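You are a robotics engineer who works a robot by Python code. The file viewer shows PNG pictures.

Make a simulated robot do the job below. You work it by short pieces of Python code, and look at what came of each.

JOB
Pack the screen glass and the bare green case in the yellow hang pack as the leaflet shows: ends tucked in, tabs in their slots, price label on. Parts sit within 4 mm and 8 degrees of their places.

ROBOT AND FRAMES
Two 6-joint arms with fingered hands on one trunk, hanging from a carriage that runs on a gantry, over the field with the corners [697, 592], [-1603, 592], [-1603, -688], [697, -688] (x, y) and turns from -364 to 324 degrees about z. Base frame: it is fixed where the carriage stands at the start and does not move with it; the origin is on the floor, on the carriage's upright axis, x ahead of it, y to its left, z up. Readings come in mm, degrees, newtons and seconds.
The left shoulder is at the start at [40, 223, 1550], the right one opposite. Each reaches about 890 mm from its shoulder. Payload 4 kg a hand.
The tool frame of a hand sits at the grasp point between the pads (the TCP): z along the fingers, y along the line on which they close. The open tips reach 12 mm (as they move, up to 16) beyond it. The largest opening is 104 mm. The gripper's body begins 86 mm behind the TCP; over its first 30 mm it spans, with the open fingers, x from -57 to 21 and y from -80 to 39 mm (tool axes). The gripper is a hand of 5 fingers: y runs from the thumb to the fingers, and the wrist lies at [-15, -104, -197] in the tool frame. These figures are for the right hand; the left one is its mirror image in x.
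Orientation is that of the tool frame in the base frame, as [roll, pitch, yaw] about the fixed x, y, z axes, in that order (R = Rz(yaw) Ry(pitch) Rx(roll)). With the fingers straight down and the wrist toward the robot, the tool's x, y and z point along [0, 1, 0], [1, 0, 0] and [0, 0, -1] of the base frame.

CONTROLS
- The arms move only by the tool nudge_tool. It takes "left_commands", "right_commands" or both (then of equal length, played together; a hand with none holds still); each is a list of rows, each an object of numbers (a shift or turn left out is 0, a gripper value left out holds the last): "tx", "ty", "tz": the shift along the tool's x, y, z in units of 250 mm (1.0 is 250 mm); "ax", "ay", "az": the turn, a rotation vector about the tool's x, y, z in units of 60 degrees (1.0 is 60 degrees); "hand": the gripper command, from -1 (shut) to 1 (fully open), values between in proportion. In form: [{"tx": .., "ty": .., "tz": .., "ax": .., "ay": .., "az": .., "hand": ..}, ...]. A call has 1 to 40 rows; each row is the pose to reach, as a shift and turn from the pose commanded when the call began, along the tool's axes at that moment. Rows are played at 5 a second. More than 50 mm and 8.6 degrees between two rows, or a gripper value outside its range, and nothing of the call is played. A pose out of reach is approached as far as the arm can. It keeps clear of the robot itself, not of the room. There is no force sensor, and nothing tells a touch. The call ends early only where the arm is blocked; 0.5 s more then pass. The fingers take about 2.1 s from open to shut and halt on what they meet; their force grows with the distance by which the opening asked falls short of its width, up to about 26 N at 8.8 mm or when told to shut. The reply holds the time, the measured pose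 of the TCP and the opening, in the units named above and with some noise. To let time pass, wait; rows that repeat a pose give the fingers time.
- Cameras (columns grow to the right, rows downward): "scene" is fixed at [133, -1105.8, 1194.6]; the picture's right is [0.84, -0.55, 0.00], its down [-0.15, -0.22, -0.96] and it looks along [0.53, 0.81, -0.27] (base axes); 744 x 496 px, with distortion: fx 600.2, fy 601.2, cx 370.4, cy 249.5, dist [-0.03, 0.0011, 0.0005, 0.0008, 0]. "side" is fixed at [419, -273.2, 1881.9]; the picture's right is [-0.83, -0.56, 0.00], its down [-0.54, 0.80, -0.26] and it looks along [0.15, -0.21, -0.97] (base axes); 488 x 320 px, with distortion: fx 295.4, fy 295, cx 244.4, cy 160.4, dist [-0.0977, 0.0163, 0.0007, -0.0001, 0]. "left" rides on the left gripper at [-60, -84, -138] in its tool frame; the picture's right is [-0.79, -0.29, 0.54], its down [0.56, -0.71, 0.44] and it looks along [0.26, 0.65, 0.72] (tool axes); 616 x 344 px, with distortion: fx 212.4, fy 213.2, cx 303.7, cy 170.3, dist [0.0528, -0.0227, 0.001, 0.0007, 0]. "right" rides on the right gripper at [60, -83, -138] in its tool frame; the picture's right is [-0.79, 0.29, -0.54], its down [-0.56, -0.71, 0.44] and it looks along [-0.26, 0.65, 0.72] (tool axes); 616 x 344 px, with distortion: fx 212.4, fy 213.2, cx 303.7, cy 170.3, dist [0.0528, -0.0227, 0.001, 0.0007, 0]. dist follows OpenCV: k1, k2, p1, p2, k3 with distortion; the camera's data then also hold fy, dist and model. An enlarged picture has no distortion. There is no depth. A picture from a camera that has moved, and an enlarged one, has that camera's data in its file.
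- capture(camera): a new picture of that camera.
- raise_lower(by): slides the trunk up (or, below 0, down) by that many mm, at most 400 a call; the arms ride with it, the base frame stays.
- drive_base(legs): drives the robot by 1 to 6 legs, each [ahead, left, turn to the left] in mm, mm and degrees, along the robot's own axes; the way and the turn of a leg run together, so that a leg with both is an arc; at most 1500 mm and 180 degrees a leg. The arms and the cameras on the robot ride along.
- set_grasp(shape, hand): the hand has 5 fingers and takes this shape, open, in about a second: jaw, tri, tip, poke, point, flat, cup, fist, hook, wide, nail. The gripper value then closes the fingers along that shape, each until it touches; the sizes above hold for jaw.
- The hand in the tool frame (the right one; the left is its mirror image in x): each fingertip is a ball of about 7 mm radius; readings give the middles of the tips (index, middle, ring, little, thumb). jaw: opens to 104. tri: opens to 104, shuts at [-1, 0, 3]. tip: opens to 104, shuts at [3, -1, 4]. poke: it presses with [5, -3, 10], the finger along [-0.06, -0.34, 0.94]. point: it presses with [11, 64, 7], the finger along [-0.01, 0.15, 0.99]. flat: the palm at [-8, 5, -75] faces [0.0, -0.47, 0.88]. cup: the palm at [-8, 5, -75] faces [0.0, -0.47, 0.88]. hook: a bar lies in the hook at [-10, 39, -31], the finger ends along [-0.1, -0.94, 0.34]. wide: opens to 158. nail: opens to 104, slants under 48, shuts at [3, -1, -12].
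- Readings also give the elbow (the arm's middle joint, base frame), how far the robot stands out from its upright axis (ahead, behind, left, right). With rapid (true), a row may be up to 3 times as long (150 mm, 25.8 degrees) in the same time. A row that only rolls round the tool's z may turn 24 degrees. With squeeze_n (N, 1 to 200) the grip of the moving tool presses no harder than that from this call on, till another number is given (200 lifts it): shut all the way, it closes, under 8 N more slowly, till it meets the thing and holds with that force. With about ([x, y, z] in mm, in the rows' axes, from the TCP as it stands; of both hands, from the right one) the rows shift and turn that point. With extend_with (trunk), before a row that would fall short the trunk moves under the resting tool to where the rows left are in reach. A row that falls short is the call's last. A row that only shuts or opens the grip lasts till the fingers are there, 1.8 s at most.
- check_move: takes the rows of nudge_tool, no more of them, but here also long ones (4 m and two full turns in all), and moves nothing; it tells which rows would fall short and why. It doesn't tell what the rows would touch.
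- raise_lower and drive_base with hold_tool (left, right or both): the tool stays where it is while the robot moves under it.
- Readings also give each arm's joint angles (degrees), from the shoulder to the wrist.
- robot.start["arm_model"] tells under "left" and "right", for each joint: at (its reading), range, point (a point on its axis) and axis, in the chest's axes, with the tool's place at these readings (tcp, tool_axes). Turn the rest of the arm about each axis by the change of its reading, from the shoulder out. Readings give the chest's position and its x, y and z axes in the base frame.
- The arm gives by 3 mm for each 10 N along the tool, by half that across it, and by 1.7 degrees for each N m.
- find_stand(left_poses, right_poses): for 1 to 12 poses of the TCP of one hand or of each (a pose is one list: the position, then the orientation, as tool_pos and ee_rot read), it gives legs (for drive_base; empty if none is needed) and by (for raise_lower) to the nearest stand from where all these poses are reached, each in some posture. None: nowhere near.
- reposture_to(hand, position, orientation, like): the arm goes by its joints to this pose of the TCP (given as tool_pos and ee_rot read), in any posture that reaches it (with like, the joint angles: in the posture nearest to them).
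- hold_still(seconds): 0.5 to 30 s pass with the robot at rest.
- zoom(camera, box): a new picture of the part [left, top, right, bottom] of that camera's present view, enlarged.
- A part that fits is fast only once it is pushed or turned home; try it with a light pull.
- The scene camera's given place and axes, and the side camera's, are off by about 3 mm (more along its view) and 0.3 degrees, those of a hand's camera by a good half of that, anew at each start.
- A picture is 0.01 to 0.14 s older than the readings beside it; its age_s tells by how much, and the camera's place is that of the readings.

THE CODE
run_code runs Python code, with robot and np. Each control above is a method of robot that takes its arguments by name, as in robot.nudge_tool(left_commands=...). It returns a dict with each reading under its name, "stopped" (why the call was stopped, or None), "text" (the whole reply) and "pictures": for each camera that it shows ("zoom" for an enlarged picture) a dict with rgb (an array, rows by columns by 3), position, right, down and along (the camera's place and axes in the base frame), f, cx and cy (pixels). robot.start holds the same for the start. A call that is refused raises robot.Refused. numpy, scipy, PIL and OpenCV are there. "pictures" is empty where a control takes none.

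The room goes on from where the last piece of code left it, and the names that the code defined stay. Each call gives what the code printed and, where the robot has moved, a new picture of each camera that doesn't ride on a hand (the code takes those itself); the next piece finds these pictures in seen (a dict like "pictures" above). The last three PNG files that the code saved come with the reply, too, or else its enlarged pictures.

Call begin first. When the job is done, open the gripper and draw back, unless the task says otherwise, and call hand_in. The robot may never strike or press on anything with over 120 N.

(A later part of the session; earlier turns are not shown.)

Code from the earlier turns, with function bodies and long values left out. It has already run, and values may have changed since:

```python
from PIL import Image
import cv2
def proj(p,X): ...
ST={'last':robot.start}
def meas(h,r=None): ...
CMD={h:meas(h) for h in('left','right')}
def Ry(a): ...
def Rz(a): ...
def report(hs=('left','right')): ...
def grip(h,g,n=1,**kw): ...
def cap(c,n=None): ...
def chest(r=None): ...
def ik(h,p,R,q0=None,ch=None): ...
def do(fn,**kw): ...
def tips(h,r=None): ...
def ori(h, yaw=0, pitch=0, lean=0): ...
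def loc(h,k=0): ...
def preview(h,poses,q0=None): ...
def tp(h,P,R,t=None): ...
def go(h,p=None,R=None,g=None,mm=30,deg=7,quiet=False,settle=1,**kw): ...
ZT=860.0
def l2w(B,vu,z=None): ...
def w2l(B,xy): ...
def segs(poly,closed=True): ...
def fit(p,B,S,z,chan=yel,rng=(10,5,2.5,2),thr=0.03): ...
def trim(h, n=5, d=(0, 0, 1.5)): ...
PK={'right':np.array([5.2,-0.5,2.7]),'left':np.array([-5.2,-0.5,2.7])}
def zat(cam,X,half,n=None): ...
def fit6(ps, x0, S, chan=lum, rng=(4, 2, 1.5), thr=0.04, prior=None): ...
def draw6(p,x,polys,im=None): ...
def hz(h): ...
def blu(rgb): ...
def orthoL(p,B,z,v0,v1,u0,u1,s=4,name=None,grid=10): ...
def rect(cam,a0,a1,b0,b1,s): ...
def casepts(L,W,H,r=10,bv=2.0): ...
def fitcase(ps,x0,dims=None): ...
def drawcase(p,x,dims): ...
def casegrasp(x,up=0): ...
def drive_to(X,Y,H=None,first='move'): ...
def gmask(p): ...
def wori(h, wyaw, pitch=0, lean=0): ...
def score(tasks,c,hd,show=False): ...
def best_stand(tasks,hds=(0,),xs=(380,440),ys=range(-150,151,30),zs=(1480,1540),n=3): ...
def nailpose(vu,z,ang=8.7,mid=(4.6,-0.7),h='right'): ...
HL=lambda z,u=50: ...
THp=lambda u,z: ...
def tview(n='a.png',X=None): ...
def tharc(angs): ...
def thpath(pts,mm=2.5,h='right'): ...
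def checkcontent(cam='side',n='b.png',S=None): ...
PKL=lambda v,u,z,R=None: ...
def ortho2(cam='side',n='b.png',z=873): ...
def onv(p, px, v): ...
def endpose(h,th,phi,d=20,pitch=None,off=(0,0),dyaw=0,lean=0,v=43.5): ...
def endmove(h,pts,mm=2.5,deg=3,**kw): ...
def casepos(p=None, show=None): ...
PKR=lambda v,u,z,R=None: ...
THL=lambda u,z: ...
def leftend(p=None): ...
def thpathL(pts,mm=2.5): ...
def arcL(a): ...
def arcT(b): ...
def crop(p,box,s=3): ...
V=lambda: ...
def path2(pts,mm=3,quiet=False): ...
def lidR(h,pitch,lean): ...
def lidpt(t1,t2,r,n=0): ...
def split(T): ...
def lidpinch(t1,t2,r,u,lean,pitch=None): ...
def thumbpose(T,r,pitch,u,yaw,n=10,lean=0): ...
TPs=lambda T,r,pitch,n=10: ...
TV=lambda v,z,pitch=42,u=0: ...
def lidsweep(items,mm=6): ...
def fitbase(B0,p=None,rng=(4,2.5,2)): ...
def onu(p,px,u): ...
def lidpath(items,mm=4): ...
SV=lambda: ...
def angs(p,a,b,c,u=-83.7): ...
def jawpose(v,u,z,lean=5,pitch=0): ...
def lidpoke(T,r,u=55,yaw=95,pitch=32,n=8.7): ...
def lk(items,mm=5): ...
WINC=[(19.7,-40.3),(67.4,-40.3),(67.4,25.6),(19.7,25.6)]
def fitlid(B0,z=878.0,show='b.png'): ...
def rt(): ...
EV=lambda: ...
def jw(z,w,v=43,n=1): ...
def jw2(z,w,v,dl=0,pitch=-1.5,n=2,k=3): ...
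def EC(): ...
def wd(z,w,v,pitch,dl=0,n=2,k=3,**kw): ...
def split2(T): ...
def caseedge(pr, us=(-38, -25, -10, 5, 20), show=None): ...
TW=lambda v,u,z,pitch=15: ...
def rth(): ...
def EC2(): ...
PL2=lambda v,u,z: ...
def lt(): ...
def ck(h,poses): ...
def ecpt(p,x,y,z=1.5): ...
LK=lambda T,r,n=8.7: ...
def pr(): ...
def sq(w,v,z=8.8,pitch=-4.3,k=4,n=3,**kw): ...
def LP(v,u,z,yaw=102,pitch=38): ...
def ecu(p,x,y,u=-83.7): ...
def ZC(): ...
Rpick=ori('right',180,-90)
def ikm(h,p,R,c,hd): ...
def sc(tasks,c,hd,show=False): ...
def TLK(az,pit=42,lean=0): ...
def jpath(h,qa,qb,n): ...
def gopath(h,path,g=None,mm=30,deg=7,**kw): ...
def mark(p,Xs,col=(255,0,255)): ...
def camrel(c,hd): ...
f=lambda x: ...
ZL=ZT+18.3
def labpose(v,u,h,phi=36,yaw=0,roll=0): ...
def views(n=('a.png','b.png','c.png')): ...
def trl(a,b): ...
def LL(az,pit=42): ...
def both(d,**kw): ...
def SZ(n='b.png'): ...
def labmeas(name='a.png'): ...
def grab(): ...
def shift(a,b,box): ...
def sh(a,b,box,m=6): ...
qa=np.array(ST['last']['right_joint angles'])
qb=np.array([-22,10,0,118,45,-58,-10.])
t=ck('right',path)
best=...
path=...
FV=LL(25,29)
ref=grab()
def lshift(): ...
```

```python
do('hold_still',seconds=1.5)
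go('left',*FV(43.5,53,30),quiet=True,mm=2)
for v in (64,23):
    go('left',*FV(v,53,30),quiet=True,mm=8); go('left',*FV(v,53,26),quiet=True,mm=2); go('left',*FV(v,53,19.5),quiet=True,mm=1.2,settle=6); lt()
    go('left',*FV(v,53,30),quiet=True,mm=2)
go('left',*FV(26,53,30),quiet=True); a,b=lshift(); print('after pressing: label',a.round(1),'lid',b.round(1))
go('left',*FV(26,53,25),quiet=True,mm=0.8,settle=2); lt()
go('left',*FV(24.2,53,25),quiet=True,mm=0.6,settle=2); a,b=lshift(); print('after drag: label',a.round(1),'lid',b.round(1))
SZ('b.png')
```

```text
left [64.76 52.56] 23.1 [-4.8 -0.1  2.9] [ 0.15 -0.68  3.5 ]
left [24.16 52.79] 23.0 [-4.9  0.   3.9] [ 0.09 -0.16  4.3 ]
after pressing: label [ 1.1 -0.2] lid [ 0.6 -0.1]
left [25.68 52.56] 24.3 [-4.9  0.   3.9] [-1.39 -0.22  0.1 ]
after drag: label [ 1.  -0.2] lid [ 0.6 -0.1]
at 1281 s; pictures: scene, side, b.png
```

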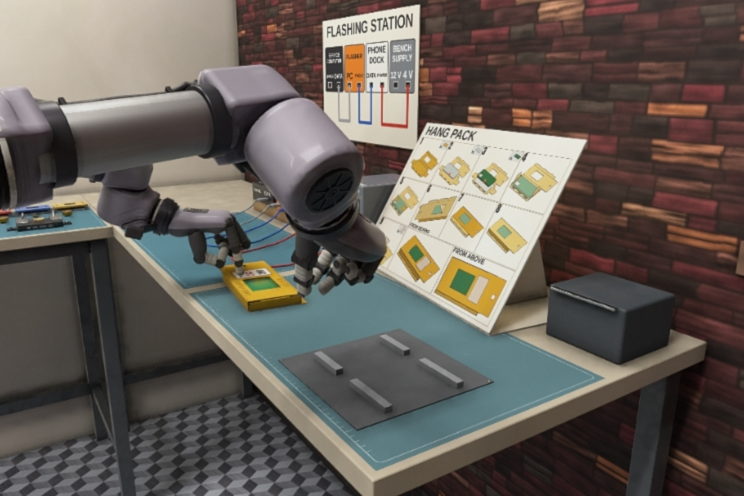

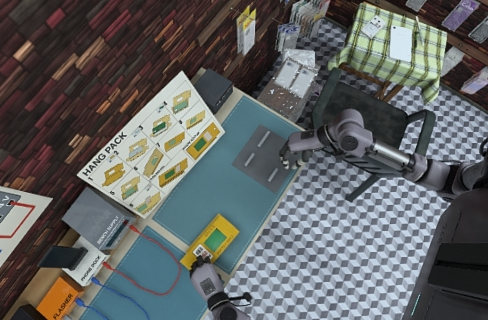

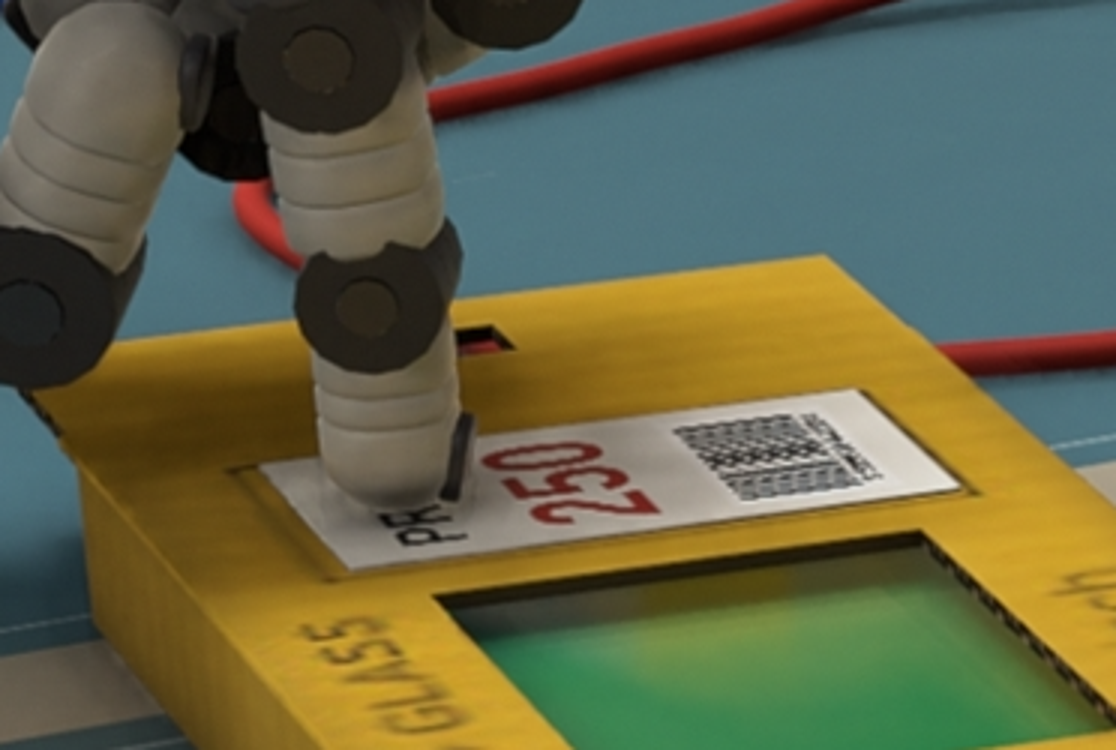

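```python
go('left',*FV(24.2,53,23.8),quiet=True,mm=0.6,settle=2); a,b=lshift(); print('down: label',a.round(1),'lid',b.round(1)); lt()
go('left',*FV(21.4,53,23.8),quiet=True,mm=0.6,settle=2); a,b=lshift(); print('after drag: label',a.round(1),'lid',b.round(1)); lt()
SZ('b.png')
```

```text
down: label [ 0.9 -0.2] lid [ 0.6 -0.1]
left [25.35 52.97] 25.6 [-5.   0.7  3. ] [0.   0.17 1.5 ]
after drag: label [ 0.1 -0.2] lid [ 0.1 -0.1]
left [18.2 53.8] 24.6 [-5.3 -4.1  1.4] [ 0.38 -0.34  1.4 ]
at 1284 s; pictures: scene, side, b.png
```

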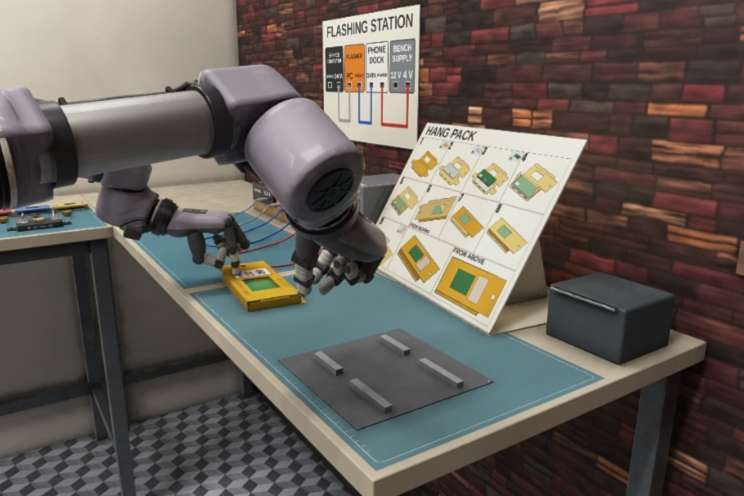

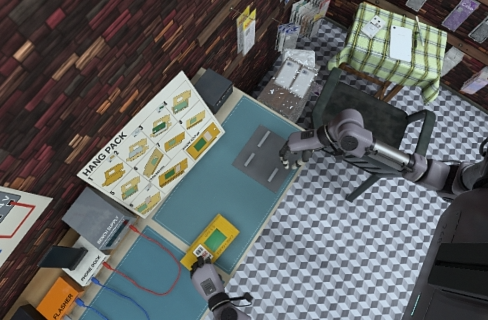

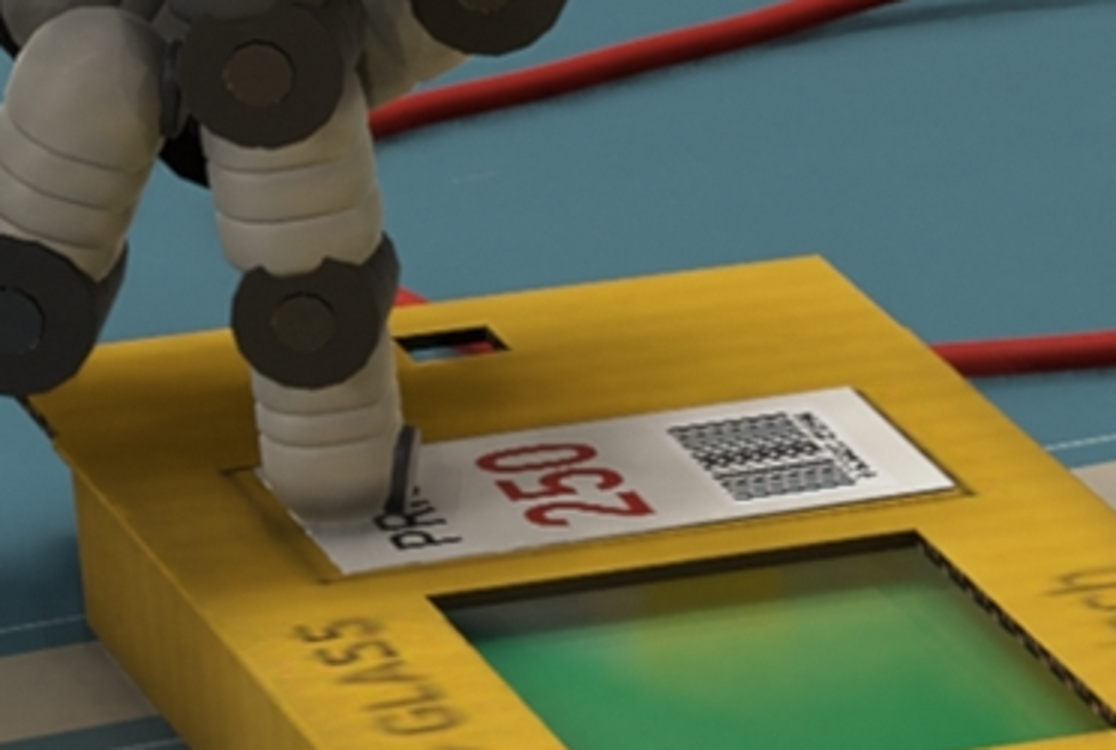

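```python
go('left',*FV(21,53,32),quiet=True,mm=2); go('left',*FV(-40,120,90),quiet=True,mm=15)
go('right',CMD['right'][0]+[-60,-30,60],quiet=True)
b_,w_=labmeas('a.png'); B=w_.copy()
p=zat('side',l2w(B,(45,0),863),170); orthoL(p,B,ZL,-15,110,-100,135,s=4.5,name='a.png')
Image.fromarray(EC2()).save('b.png')
q=cap('left'); Image.fromarray(q['rgb']).resize((1232,688),Image.BICUBIC).save('c.png')
```

```text
fit [ 454.54 -202.36   -6.86] n 72 of 72 med 0.1
fit [ 453.99 -203.29   -6.63] n 153 of 153 med 0.19
label centre in lid frame [44.15 53.81] angle -0.23
at 1289 s; pictures: scene, side, a.png, b.png, c.png
```

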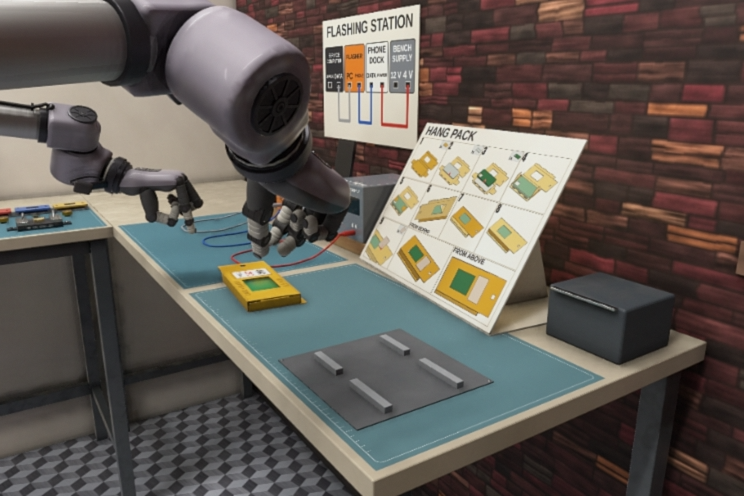

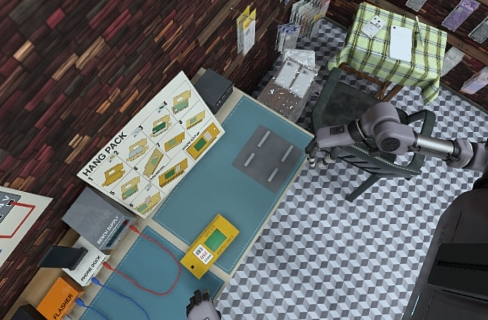

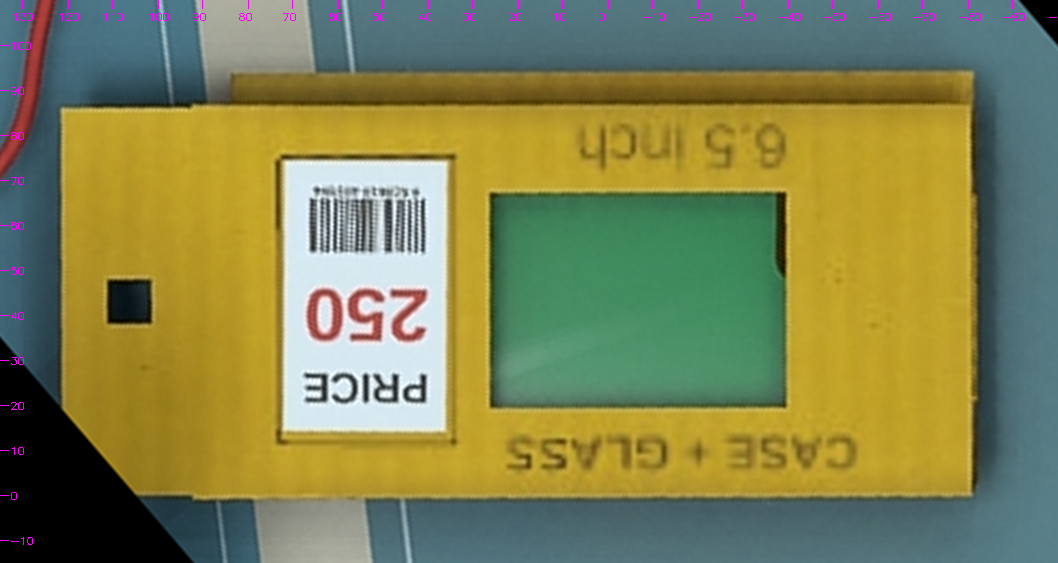

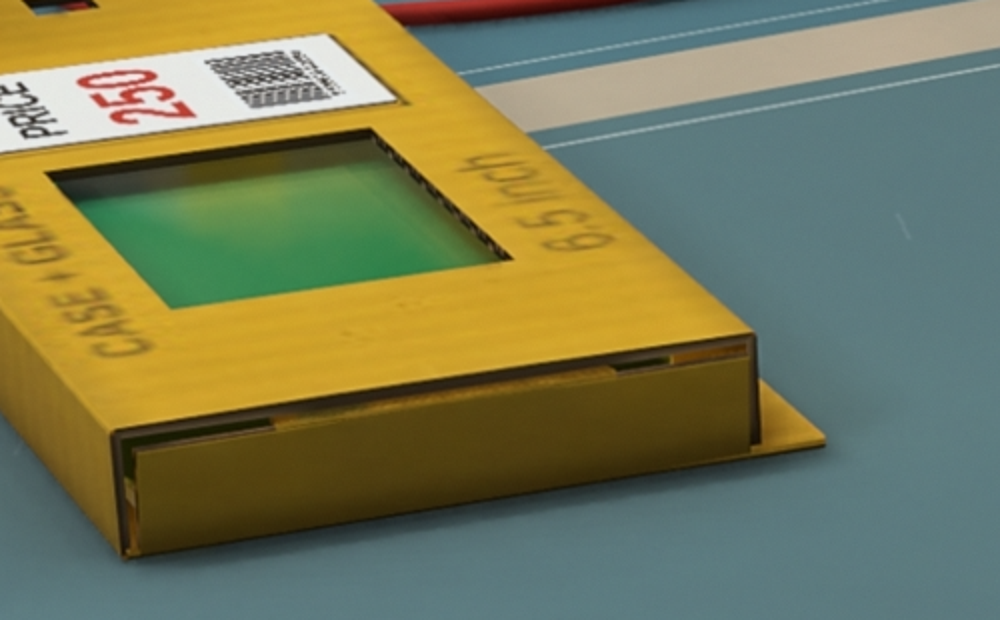

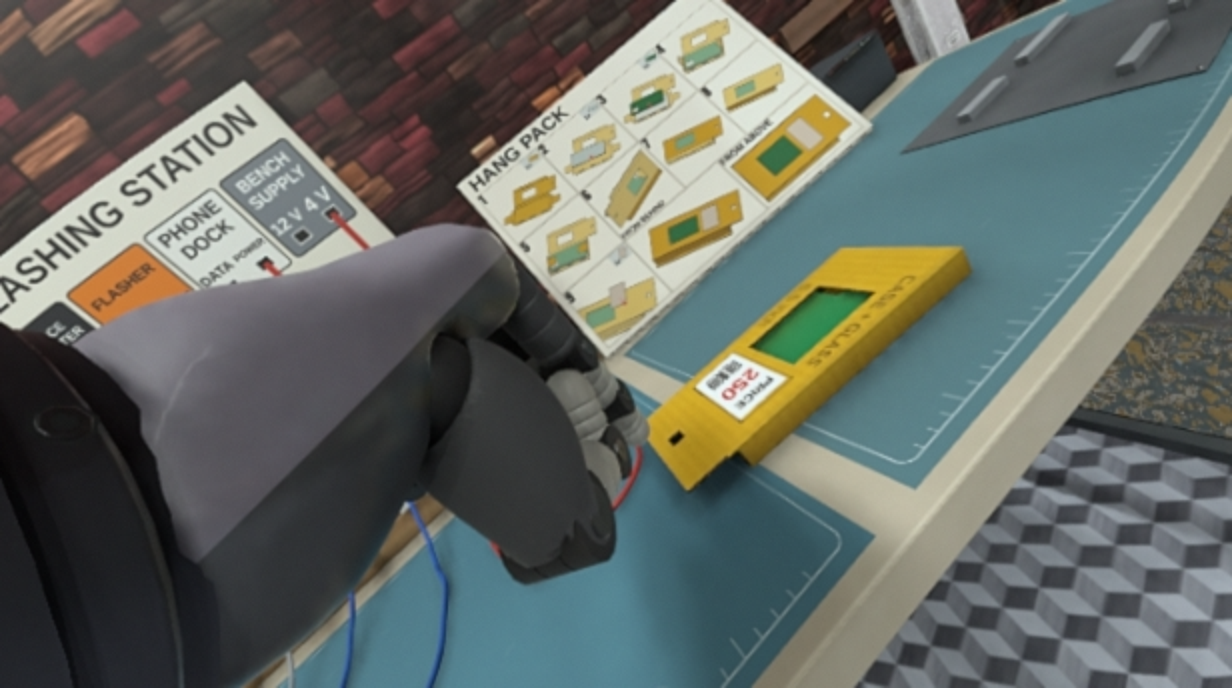

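```python
Rv=Rz(B[2])@ori('left',12,46); Xc=l2w(B,(-175,88),ZT+72); Pv=Xc-Rv@np.array([-60,-84,-138.])
print(w2l(B,Pv),Pv[2]-ZT,(Pv+Rv@[-15*-1,-104,-197]).round())
t=ck('left',[(Pv+[0,0,40],Rv),(Pv,Rv)]); print(t)
if t.startswith('every'):
    gopath('left',[(Pv+[0,0,40],Rv),(Pv,Rv)],quiet=True,mm=15)
    q=cap('left'); uv=proj(q,l2w(B,np.array([[5,84]]),ZT+10))[0]; print(uv)
    hl=robot.zoom(camera='left',box=[int(uv[0]-50),int(uv[1]-28),int(uv[0]+50),int(uv[1]+28)])['pictures']['zoom']
    # rectify onto the plane v=3 (u to the left, z up)
    us=np.arange(125,55,-1/14); zz=np.arange(28,-6,-1/14); Zz,Uu=np.meshgrid(zz,us,indexing='ij')
    Xs=l2w(B,np.stack([np.full(Uu.size,2.),Uu.ravel(),Zz.ravel()],1)); px=proj(hl,Xs).astype(np.float32)
    im=cv2.remap(hl['rgb'],px[:,0].reshape(Uu.shape),px[:,1].reshape(Uu.shape),cv2.INTER_CUBIC)
    im=(255*(im/255.)**0.6).astype(np.uint8); Image.fromarray(im).save('a.png'); Image.fromarray(hl['rgb']).save('b.png')
```

```text
[ -8.35 113.92] 36.56168810510508 [261.  -7. 959.]
every row is in reach
[354.26 218.8 ]
at 1291 s; pictures: scene, side, a.png, b.png
```

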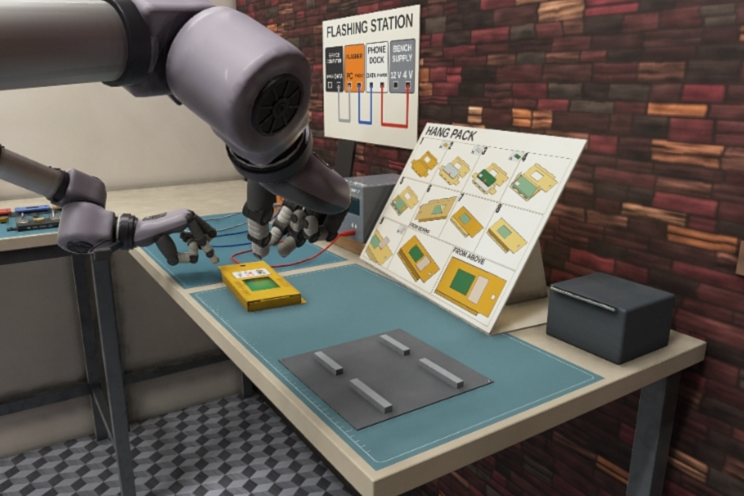

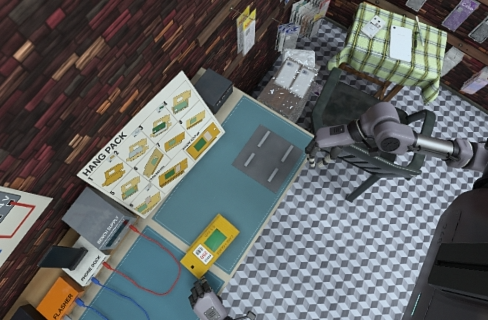

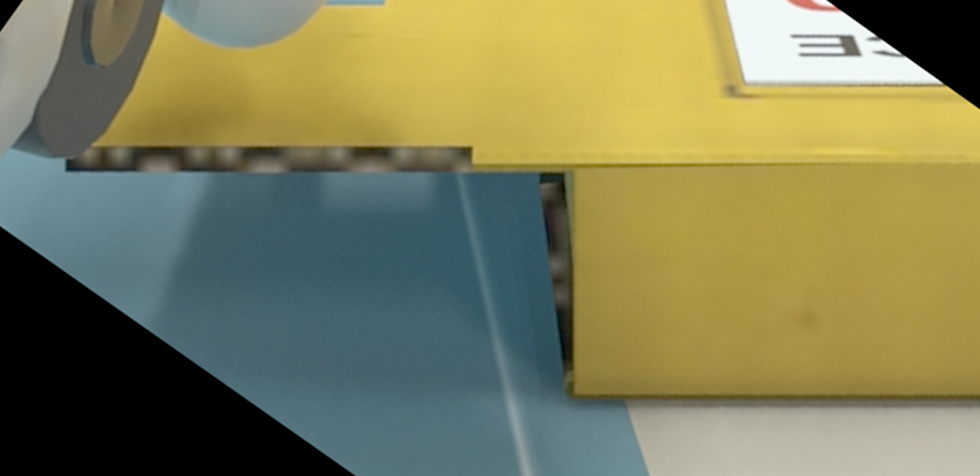

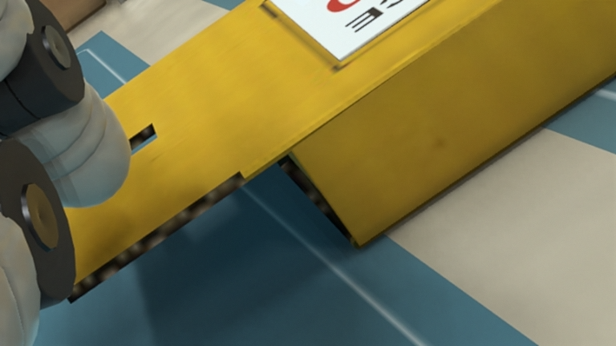

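```python
go('left',CMD['left'][0]+[-50,20,60],quiet=True,mm=15)
PTL=np.array([-11,64,0.])
def PU(v,u,z,az=-20,tip=None): 
    R=Rz(B[2]+az)@Rpick; return tp('left',l2w(B,(v,u),ZT+z),R,PTL if tip is None else tip)
def RP(v,u,z,yaw=70,pit=32): return tp('right',l2w(B,(v,u),ZT+z),ori('right',yaw,pit),PK['right'])
print(PK['right'])
res=[]
for az in (-15,-25):
  tl=[('left',*PU(2,91,8,az),[15,3,0,70,40,-44,132]),('left',*PU(-40,105,40,az),[15,3,0,70,40,-44,132]),('right',*RP(12,-55,22),[5,0,0,80,60,-60,-80]),('right',*RP(12,-70,70),[5,0,0,80,60,-60,-80])]
  for hd in (-10,0,10):
    for x in (-20,30,80):
        for y in (-280,-220,-160):
            for z in (1440,1500):
                res.append((sc(tl,(x,y,z),hd),(x,y,z),hd,az,tl))
res.sort(key=lambda r:-r[0])
for r in res[:6]: print(r[3],end=' '); sc(r[4],r[1],r[2],True)
```

```text
[ 5.2 -0.5  2.7]
-25 [ -20 -280 1500] 0 3.5 [('left', [-10, -3, 91, 37, -40, 126]), ('left', [-18, -1, 103, 37, -43, 130]), ('right', [17, -7, 54, 68, -61, -101]), ('right', [11, -7, 72, 63, -67, -89])]
-25 [  30 -280 1500] 0 2.4 [('left', [-18, -4, 97, 39, -39, 124]), ('left', [-26, -1, 109, 39, -42, 128]), ('right', [6, -9, 68, 65, -63, -97]), ('right', [2, -9, 83, 61, -68, -87])]
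-25 [ -20 -220 1500] -10 2.3 [('left', [-15, -6, 94, 28, -32, 136]), ('left', [-24, -5, 106, 28, -36, 138]), ('right', [29, -8, 34, 70, -65, -111]), ('right', [19, -9, 61, 63, -73, -95])]
-25 [  30 -220 1500] -10 2.0 [('left', [-23, -8, 100, 30, -31, 133]), ('left', [-31, -7, 111, 30, -34, 134]), ('right', [14, -9, 58, 64, -70, -102]), ('right', [8, -9, 75, 61, -76, -92])]
-15 [ -20 -280 1500] 0 1.8 [('left', [-11, -9, 90, 24, -32, 137]), ('left', [-19, -8, 102, 24, -37, 139]), ('right', [17, -7, 54, 68, -61, -101]), ('right', [11, -7, 72, 63, -67, -89])]
-25 [  80 -220 1500] -10 1.6 [('left', [-30, -9, 104, 33, -30, 128]), ('left', [-39, -9, 114, 34, -32, 128]), ('right', [4, -9, 71, 63, -73, -100]), ('right', [0, -9, 85, 61, -78, -91])]
at 1293 s; pictures: scene, side
```

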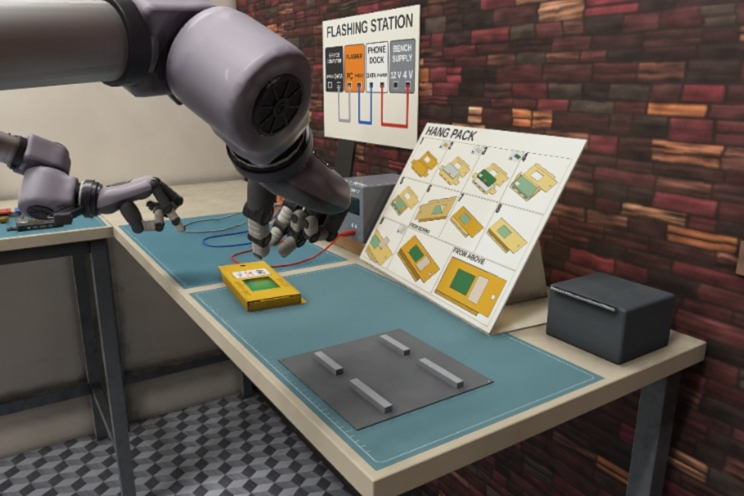

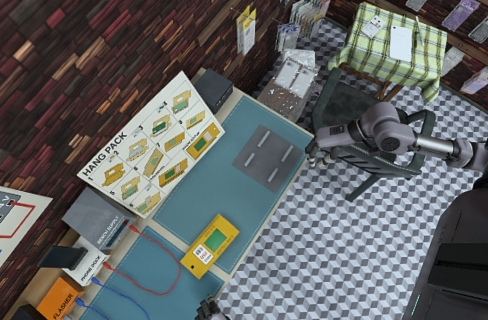

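```python
go('left',CMD['left'][0]+[0,-40,70],quiet=True)
drive_to(0,-270,0)
do('set_grasp',shape='point',hand='left'); do('set_grasp',shape='poke',hand='right')
grip('right',-1,n=2,quiet=True,squeeze_n=200)
report(); print(np.array(ST['last']['left_fingertips']),np.array(ST['last']['right_fingertips'])[0])
qa=np.array(ST['last']['left_joint angles']); qb,e=ik('left',*PU(-90,130,90,-25),[-20,0,0,105,37,-43,130]); print(qb.round(),e)
pathL=jpath('left',qa,qb,10)
for p_,R_ in pathL: print(p_.round(),'tip',(p_+R_@PTL).round(),'cam',(p_+R_@[-60,-84,-138]).round())
print(ck('left',pathL))
```

```text
base [2.5, -273.0, 0.2] chest [0.7, -271.8, 1500.7]
left pos [ 374.9  -16.5 1028.3] rpy [134.2   0.2  66.1] err [0.1 0.  0. ] [0. 0. 0.] w 0.3 q [ -32.   37.    0.  108.  160.  -16. -130.]
right pos [ 286.6 -473.9 1046.6] rpy [173.3 -28.9 107.7] err [0.1 0.  0.1] [-0.   0.  -0.1] w 0.2 q [-37.  24.   0. 134.  47. -50.   2.]
[[-10.5  60.    2.2]
 [ 10.4  -7.9 -57. ]
 [ 25.8 -10.1 -63.6]
 [ 41.9 -11.4 -67.6]
 [-16.5  31.5 -26.6]] [  4.3 -11.7  -2.1]
[-31.   4.   0. 120.  37. -45. 135.] 5.968731983503457e-13
[ 363.  -46. 1029.] tip [ 404.  -61. 1077.] cam [ 200.  -20. 1080.]
[ 352.  -71. 1033.] tip [ 400.  -76. 1076.] cam [ 199.  -25. 1097.]
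[ 343.  -92. 1036.] tip [ 398.  -87. 1071.] cam [ 204.  -25. 1113.]
[ 337. -107. 1039.] tip [ 398.  -96. 1060.] cam [ 216.  -20. 1126.]
[ 336. -116. 1041.] tip [ 399. -102. 1044.] cam [ 233.  -13. 1134.]
[ 340. -120. 1040.] tip [ 400. -103. 1025.] cam [ 254.   -4. 1135.]
[ 347. -118. 1037.] tip [ 400. -100. 1004.] cam [ 274.    7. 1131.]
[ 357. -110. 1031.] tip [397. -92. 983.] cam [ 289.   20. 1121.]
[ 367.  -95. 1023.] tip [390. -80. 964.] cam [ 294.   35. 1109.]
[ 374.  -73. 1014.] tip [380. -64. 950.] cam [ 288.   50. 1098.]
every row is in reach
at 1300 s; pictures: scene, side
```

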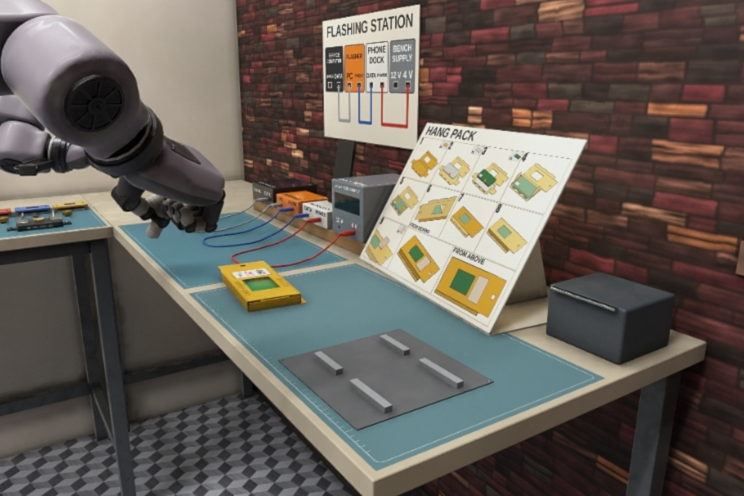

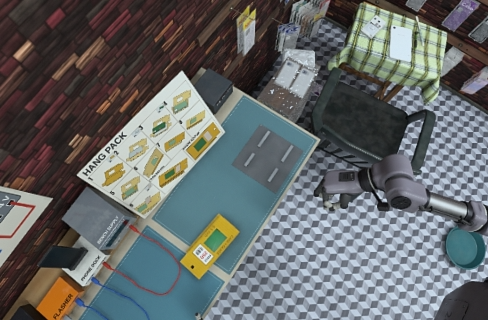

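```python
gopath('left',pathL,quiet=True)
do('set_grasp',shape='poke',hand='right'); print(np.array(ST['last']['right_fingertips'])[0])
pathR=[RP(-40,-170,130,50,20),RP(12,-55,55)]
print(preview('right',pathR)); t=ck('right',pathR+[RP(12,-55,20)]); print(t)
if t.startswith('every'): gopath('right',pathR,quiet=True); trim('right',6)
PTL=np.array(ST['last']['left_fingertips'][0]); print(PTL,np.array(ST['last']['right_fingertips'])[0])
print(ck('left',[PU(-30,112,35,-25),PU(-18,106,8,-25),PU(3,96,8,-25),PU(3,88,8,-25)]))
go('left',*PU(-30,112,35,-25),quiet=True,mm=15); trim('left',6); report()
q=cap('left'); Image.fromarray(q['rgb']).resize((1232,688),Image.BICUBIC).save('c.png')
Image.fromarray(zat('scene',l2w(B,(-20,90),885),60)['rgb']).save('b.png')
```

```text
[  4.3 -11.7  -2.1]
  -> [-14.  -7.   0. 114.  40. -66. -59.] err 0.0 minq2 -7
  -> [  9.  -8.   0.  72.  63. -66. -91.] err 0.0 minq2 -8
True
every row is in reach
trim right [ 0.04 -1.67 -0.65] sd [0.76 0.53 0.72] [-0.13 -0.06 -0.1 ]
[-10.5  60.    2.2] [  4.3 -11.7  -2.1]
every row is in reach
trim left [ 0.74 -0.4   0.27] sd [0.94 0.51 0.31] [-0.08 -0.13  0.23]
left pos [429.9 -97.7 955.4] rpy [ -89.8    0.  -121.6] err [-0.58 -0.93  0.13] [-0.03 -0.04 -0.2 ] w 0.3 q [-19.  -1.   0. 102.  38. -42. 128.]
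right pos [ 465.4 -262.8  917.3] rpy [148.1   0.1 159.9] err [1.25 0.9  0.4 ] [ 0. -0. -0.] w 0.2 q [  9.  -8.   0.  71.  63. -65. -91.]
at 1320 s; pictures: scene, side, c.png, b.png
```

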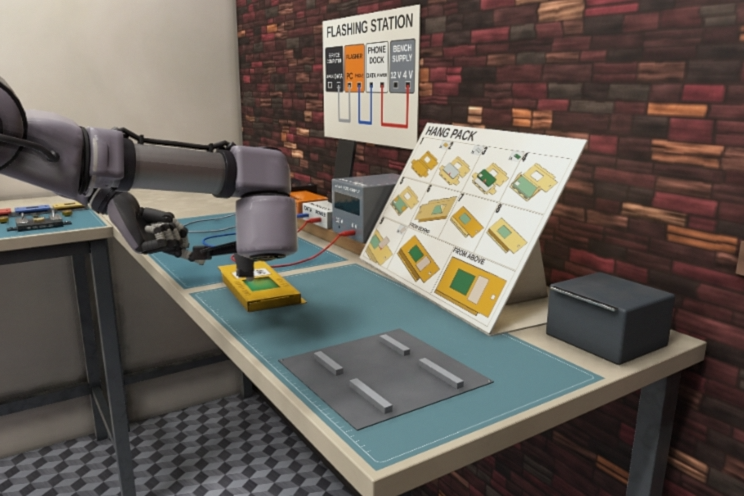

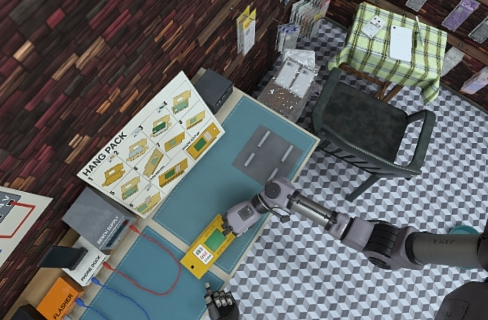

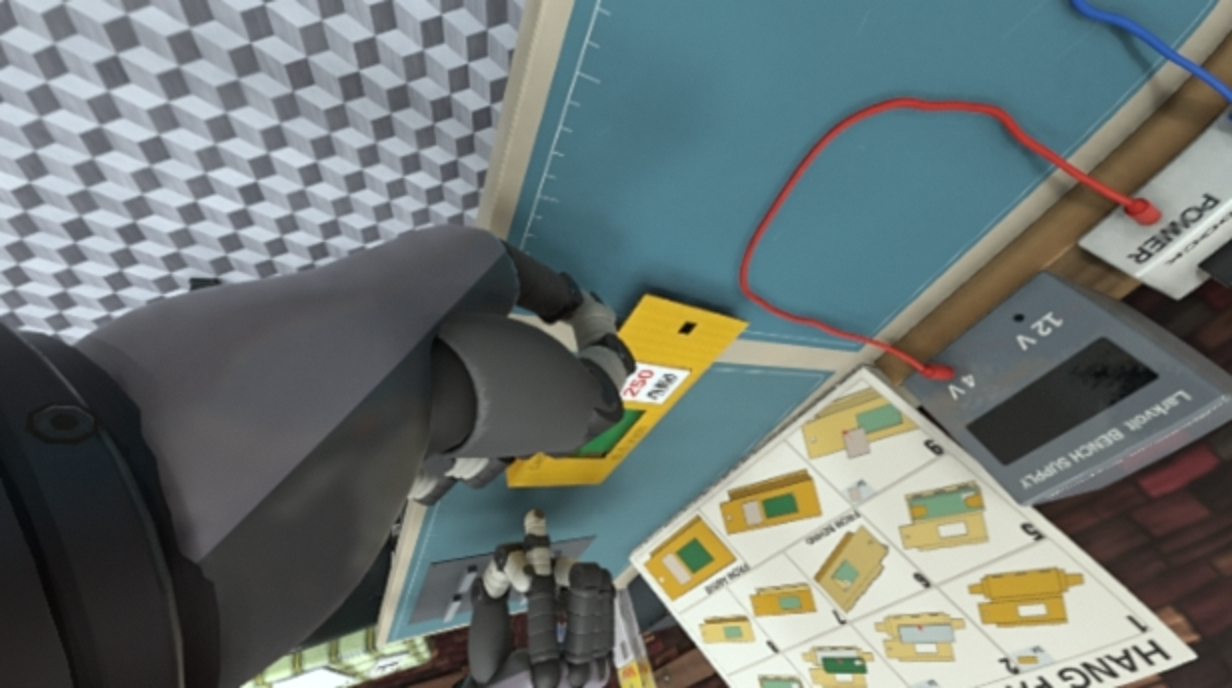

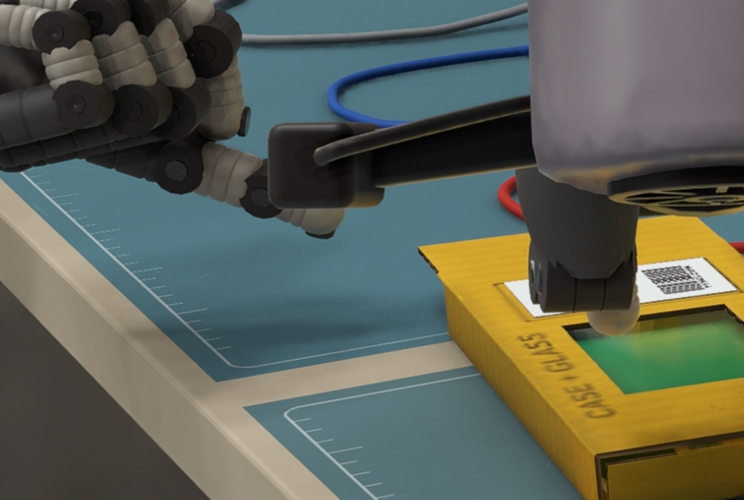

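```python
grip('right',1,n=3,quiet=True); PKr=np.array(ST['last']['right_fingertips'][0]); print(PKr)
def RP(v,u,z,yaw=70,pit=32): return tp('right',l2w(B,(v,u),ZT+z),ori('right',yaw,pit),PKr)
def PU(v,u,z,az=-25,up=8): 
    R=Rz(B[2]+az)@Ry(-up)@Rpick; return tp('left',l2w(B,(v,u),ZT+z),R,PTL)
print(ck('left',[PU(-30,112,35),PU(-18,106,8),PU(3,96,8),PU(3,88,8)]))
go('right',*RP(12,-55,32),quiet=True,mm=8); go('right',*RP(12,-55,20.5),quiet=True,mm=2,settle=2)
t=tips('right')[0]; print('right',w2l(B,t),t[2]-ZT,loc('right',0),meas('right')[0]-CMD['right'][0])
go('left',*PU(-20,106,22),quiet=True,mm=6,deg=3)
for z in (13,10,8.5):
    go('left',*PU(-16,103,z),quiet=True,mm=3,settle=2); lt()
def LV(n='b.png'):
    sz=zat('scene',l2w(B,(-5,95),870),20); Image.fromarray(sz['rgb'][150:350,222:522]).resize((1050,700),Image.BICUBIC).save(n); return sz
sz=LV()
sd=zat('side',l2w(B,(0,95),870),30); orthoL(sd,B,ZT+9,-50,40,50,140,s=8,name='a.png')
```

```text
[  4.3 -11.7  -2.1]
every row is in reach
right [ 13.69 -53.44] 23.89331851424879 [ 4.5 -8.9 -1.4] [ 1.12 -1.29  2.48]
left [-14.99 103.47] 13.7 [-10.5  60.    2.2] [1.08 0.25 0.69]
left [-16.38 103.31] 10.9 [-10.5  60.    2.2] [-0.32  0.25  0.89]
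left [-15.83 103.1 ] 8.4 [-10.5  60.    2.2] [ 0.28 -0.05 -0.11]
at 1329 s; pictures: scene, side, b.png, a.png
```

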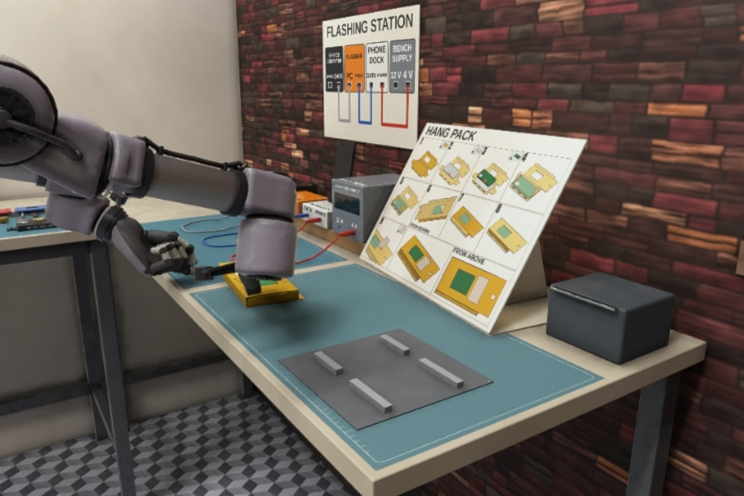

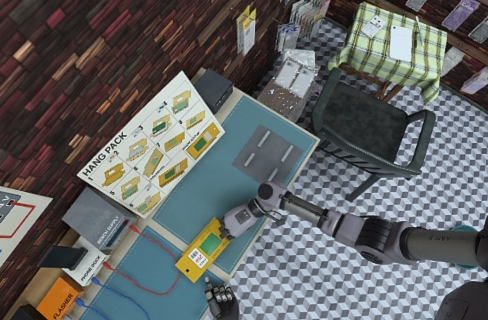

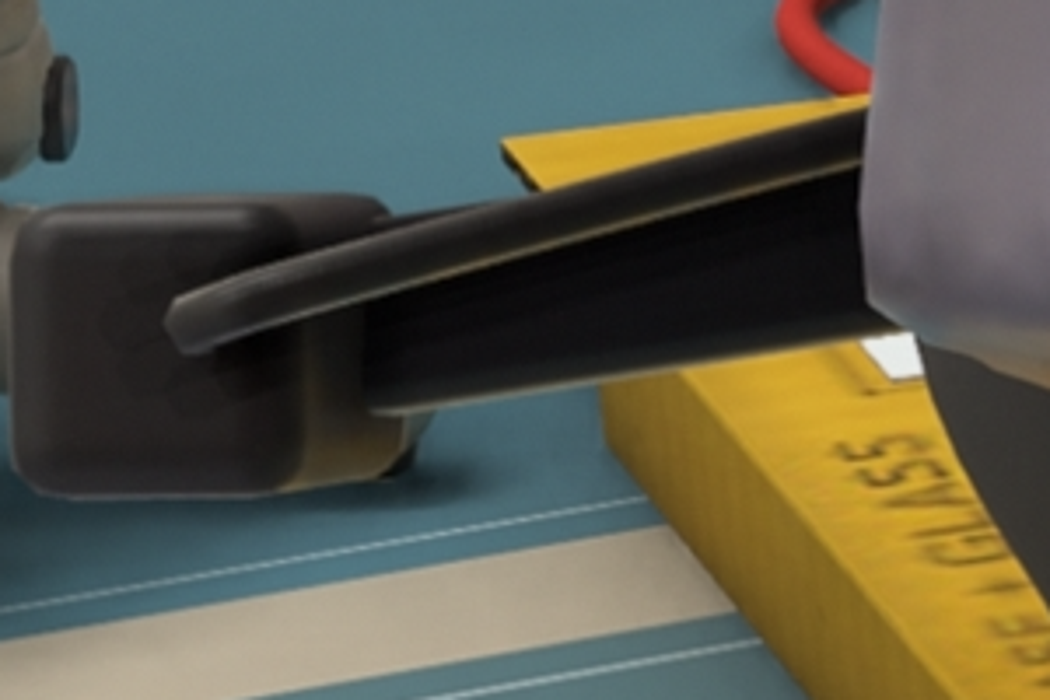

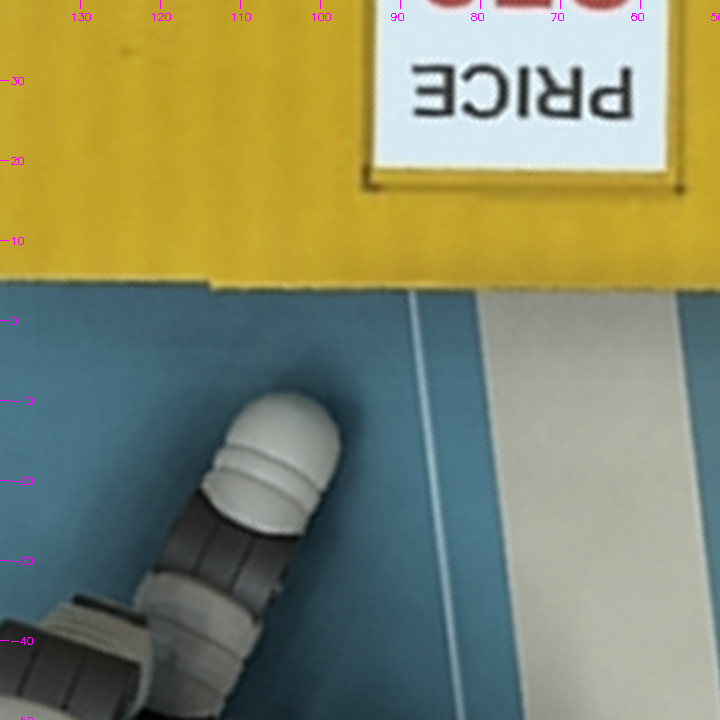

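```python
print(np.array(ST['last']['right_fingertips'])); rt(); print(ST['last']['right_shape'])
p=zat('side',l2w(B,(35,0),863),170); orthoL(p,B,ZL,-40,110,-130,150,s=4,name='a.png')
q=cap('right'); Image.fromarray(q['rgb']).resize((1232,688),Image.BICUBIC).save('b.png')
Image.fromarray(zat('scene',l2w(B,(30,-60),885),50)['rgb']).save('c.png')
```

```text
[[  5.7   0.3   3.1]
 [-11.2  -3.7 -46.7]
 [-26.3  -6.2 -55.2]
 [-41.4 -10.1 -61.9]
 [  6.2  -3.8 -40.7]]
v,u [[14.6, -41.7], [24.1, -74.6], [37.3, -84.6], [50.4, -94.7], [7.9, -67.6]] z [24.1 64.2 70.1 73.7 59.1] w 0.2 err [1.02 0.31 1.68]
poke
at 1329 s; pictures: a.png, b.png, c.png
```

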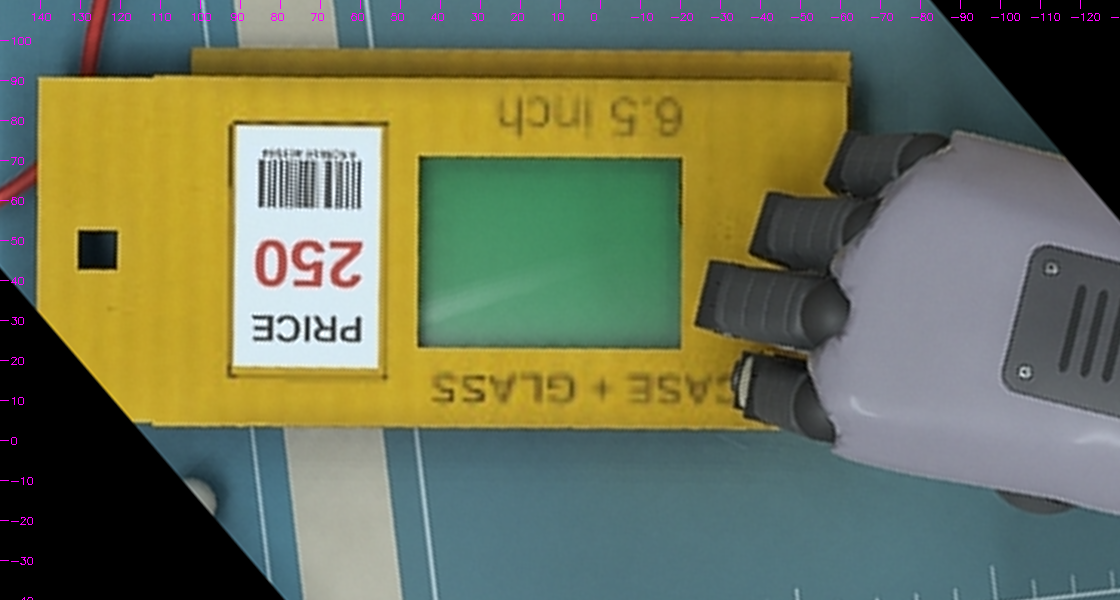

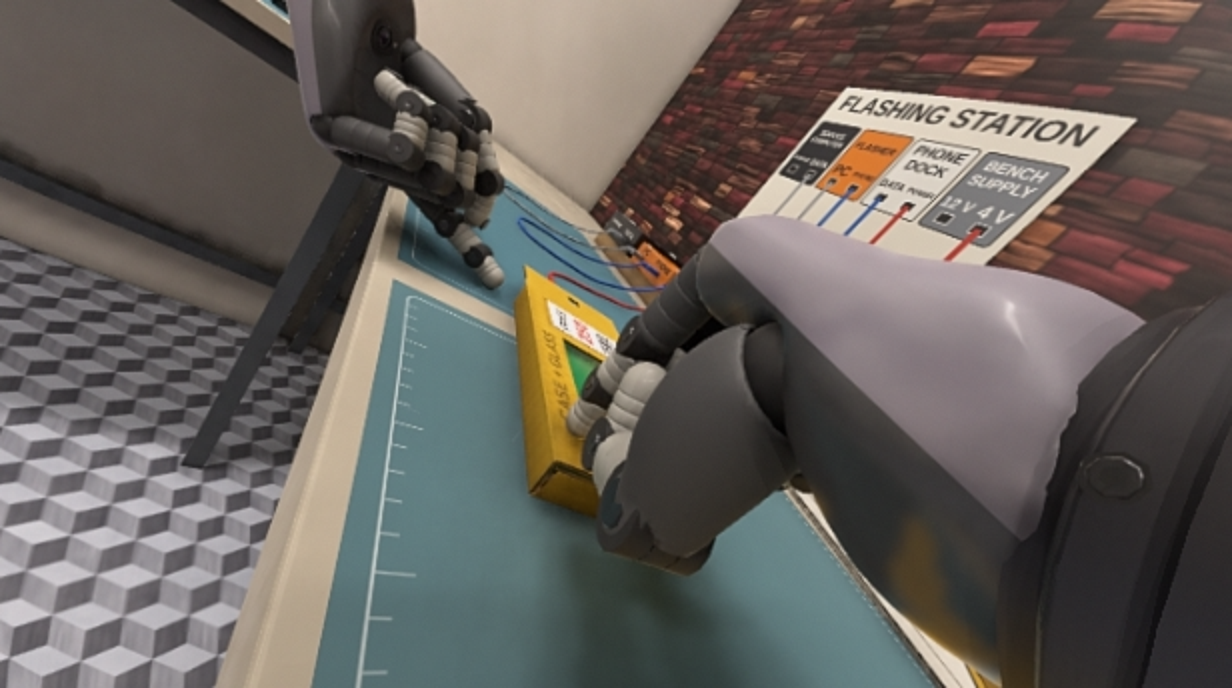

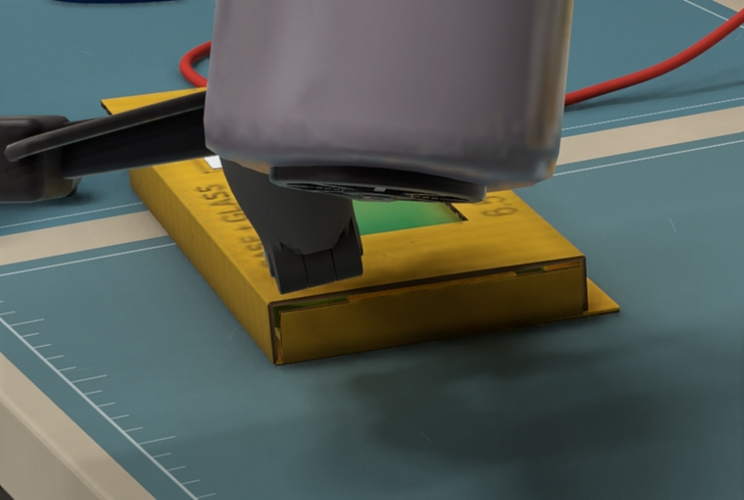

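```python
B0_=np.r_[l2w(B,(3.6,19.6)),B[2]-0.5]
sd=zat('side',l2w(B0_,(45,30),863),120)
Bn=fit(sd,B0_,segs(WINC)+[((-1,85),(-1,-30))],ZL,rng=(4,2.5,1.5)); B=Bn.copy()
go('left',*PU(-14,101,8.5),quiet=True,mm=4,settle=2); lt()
sd=zat('side',l2w(B,(0,95),870),30); orthoL(sd,B,ZT+14,-40,40,50,140,s=8,name='a.png')
def RV(n='b.png'):
    q=cap('right'); uv=proj(q,l2w(B,np.array([[-3,92]]),ZT+9))[0]
    hl=robot.zoom(camera='right',box=[int(uv[0]-52),int(uv[1]-29),int(uv[0]+52),int(uv[1]+29)])['pictures']['zoom']
    us=np.arange(30,-35,-1/12)[::-1]; zz=np.arange(35,-8,-1/12); Zz,Vv=np.meshgrid(zz,us,indexing='ij')
    Xs=l2w(B,np.stack([Vv.ravel(),np.full(Vv.size,92.),Zz.ravel()],1)); px=proj(hl,Xs).astype(np.float32)
    Image.fromarray(cv2.remap(hl['rgb'],px[:,0].reshape(Vv.shape),px[:,1].reshape(Vv.shape),cv2.INTER_CUBIC)).save(n)
RV(); t=tips('right')[0]; print('right',w2l(B,t),t[2]-ZT,loc('right',0),meas('right')[0]-CMD['right'][0])
```

```text
fit [ 459.85 -184.23   -7.21] n 131 of 131 med 0.25
left [-14.53 101.42] 8.7 [-10.5  60.    2.2] [-0.44  0.34  0.19]
right [ 11.96 -62.03] 22.52890542827231 [ 5.2 -1.5  3.5] [1.22 0.81 1.38]
at 1330 s; pictures: scene, side, a.png, b.png
```

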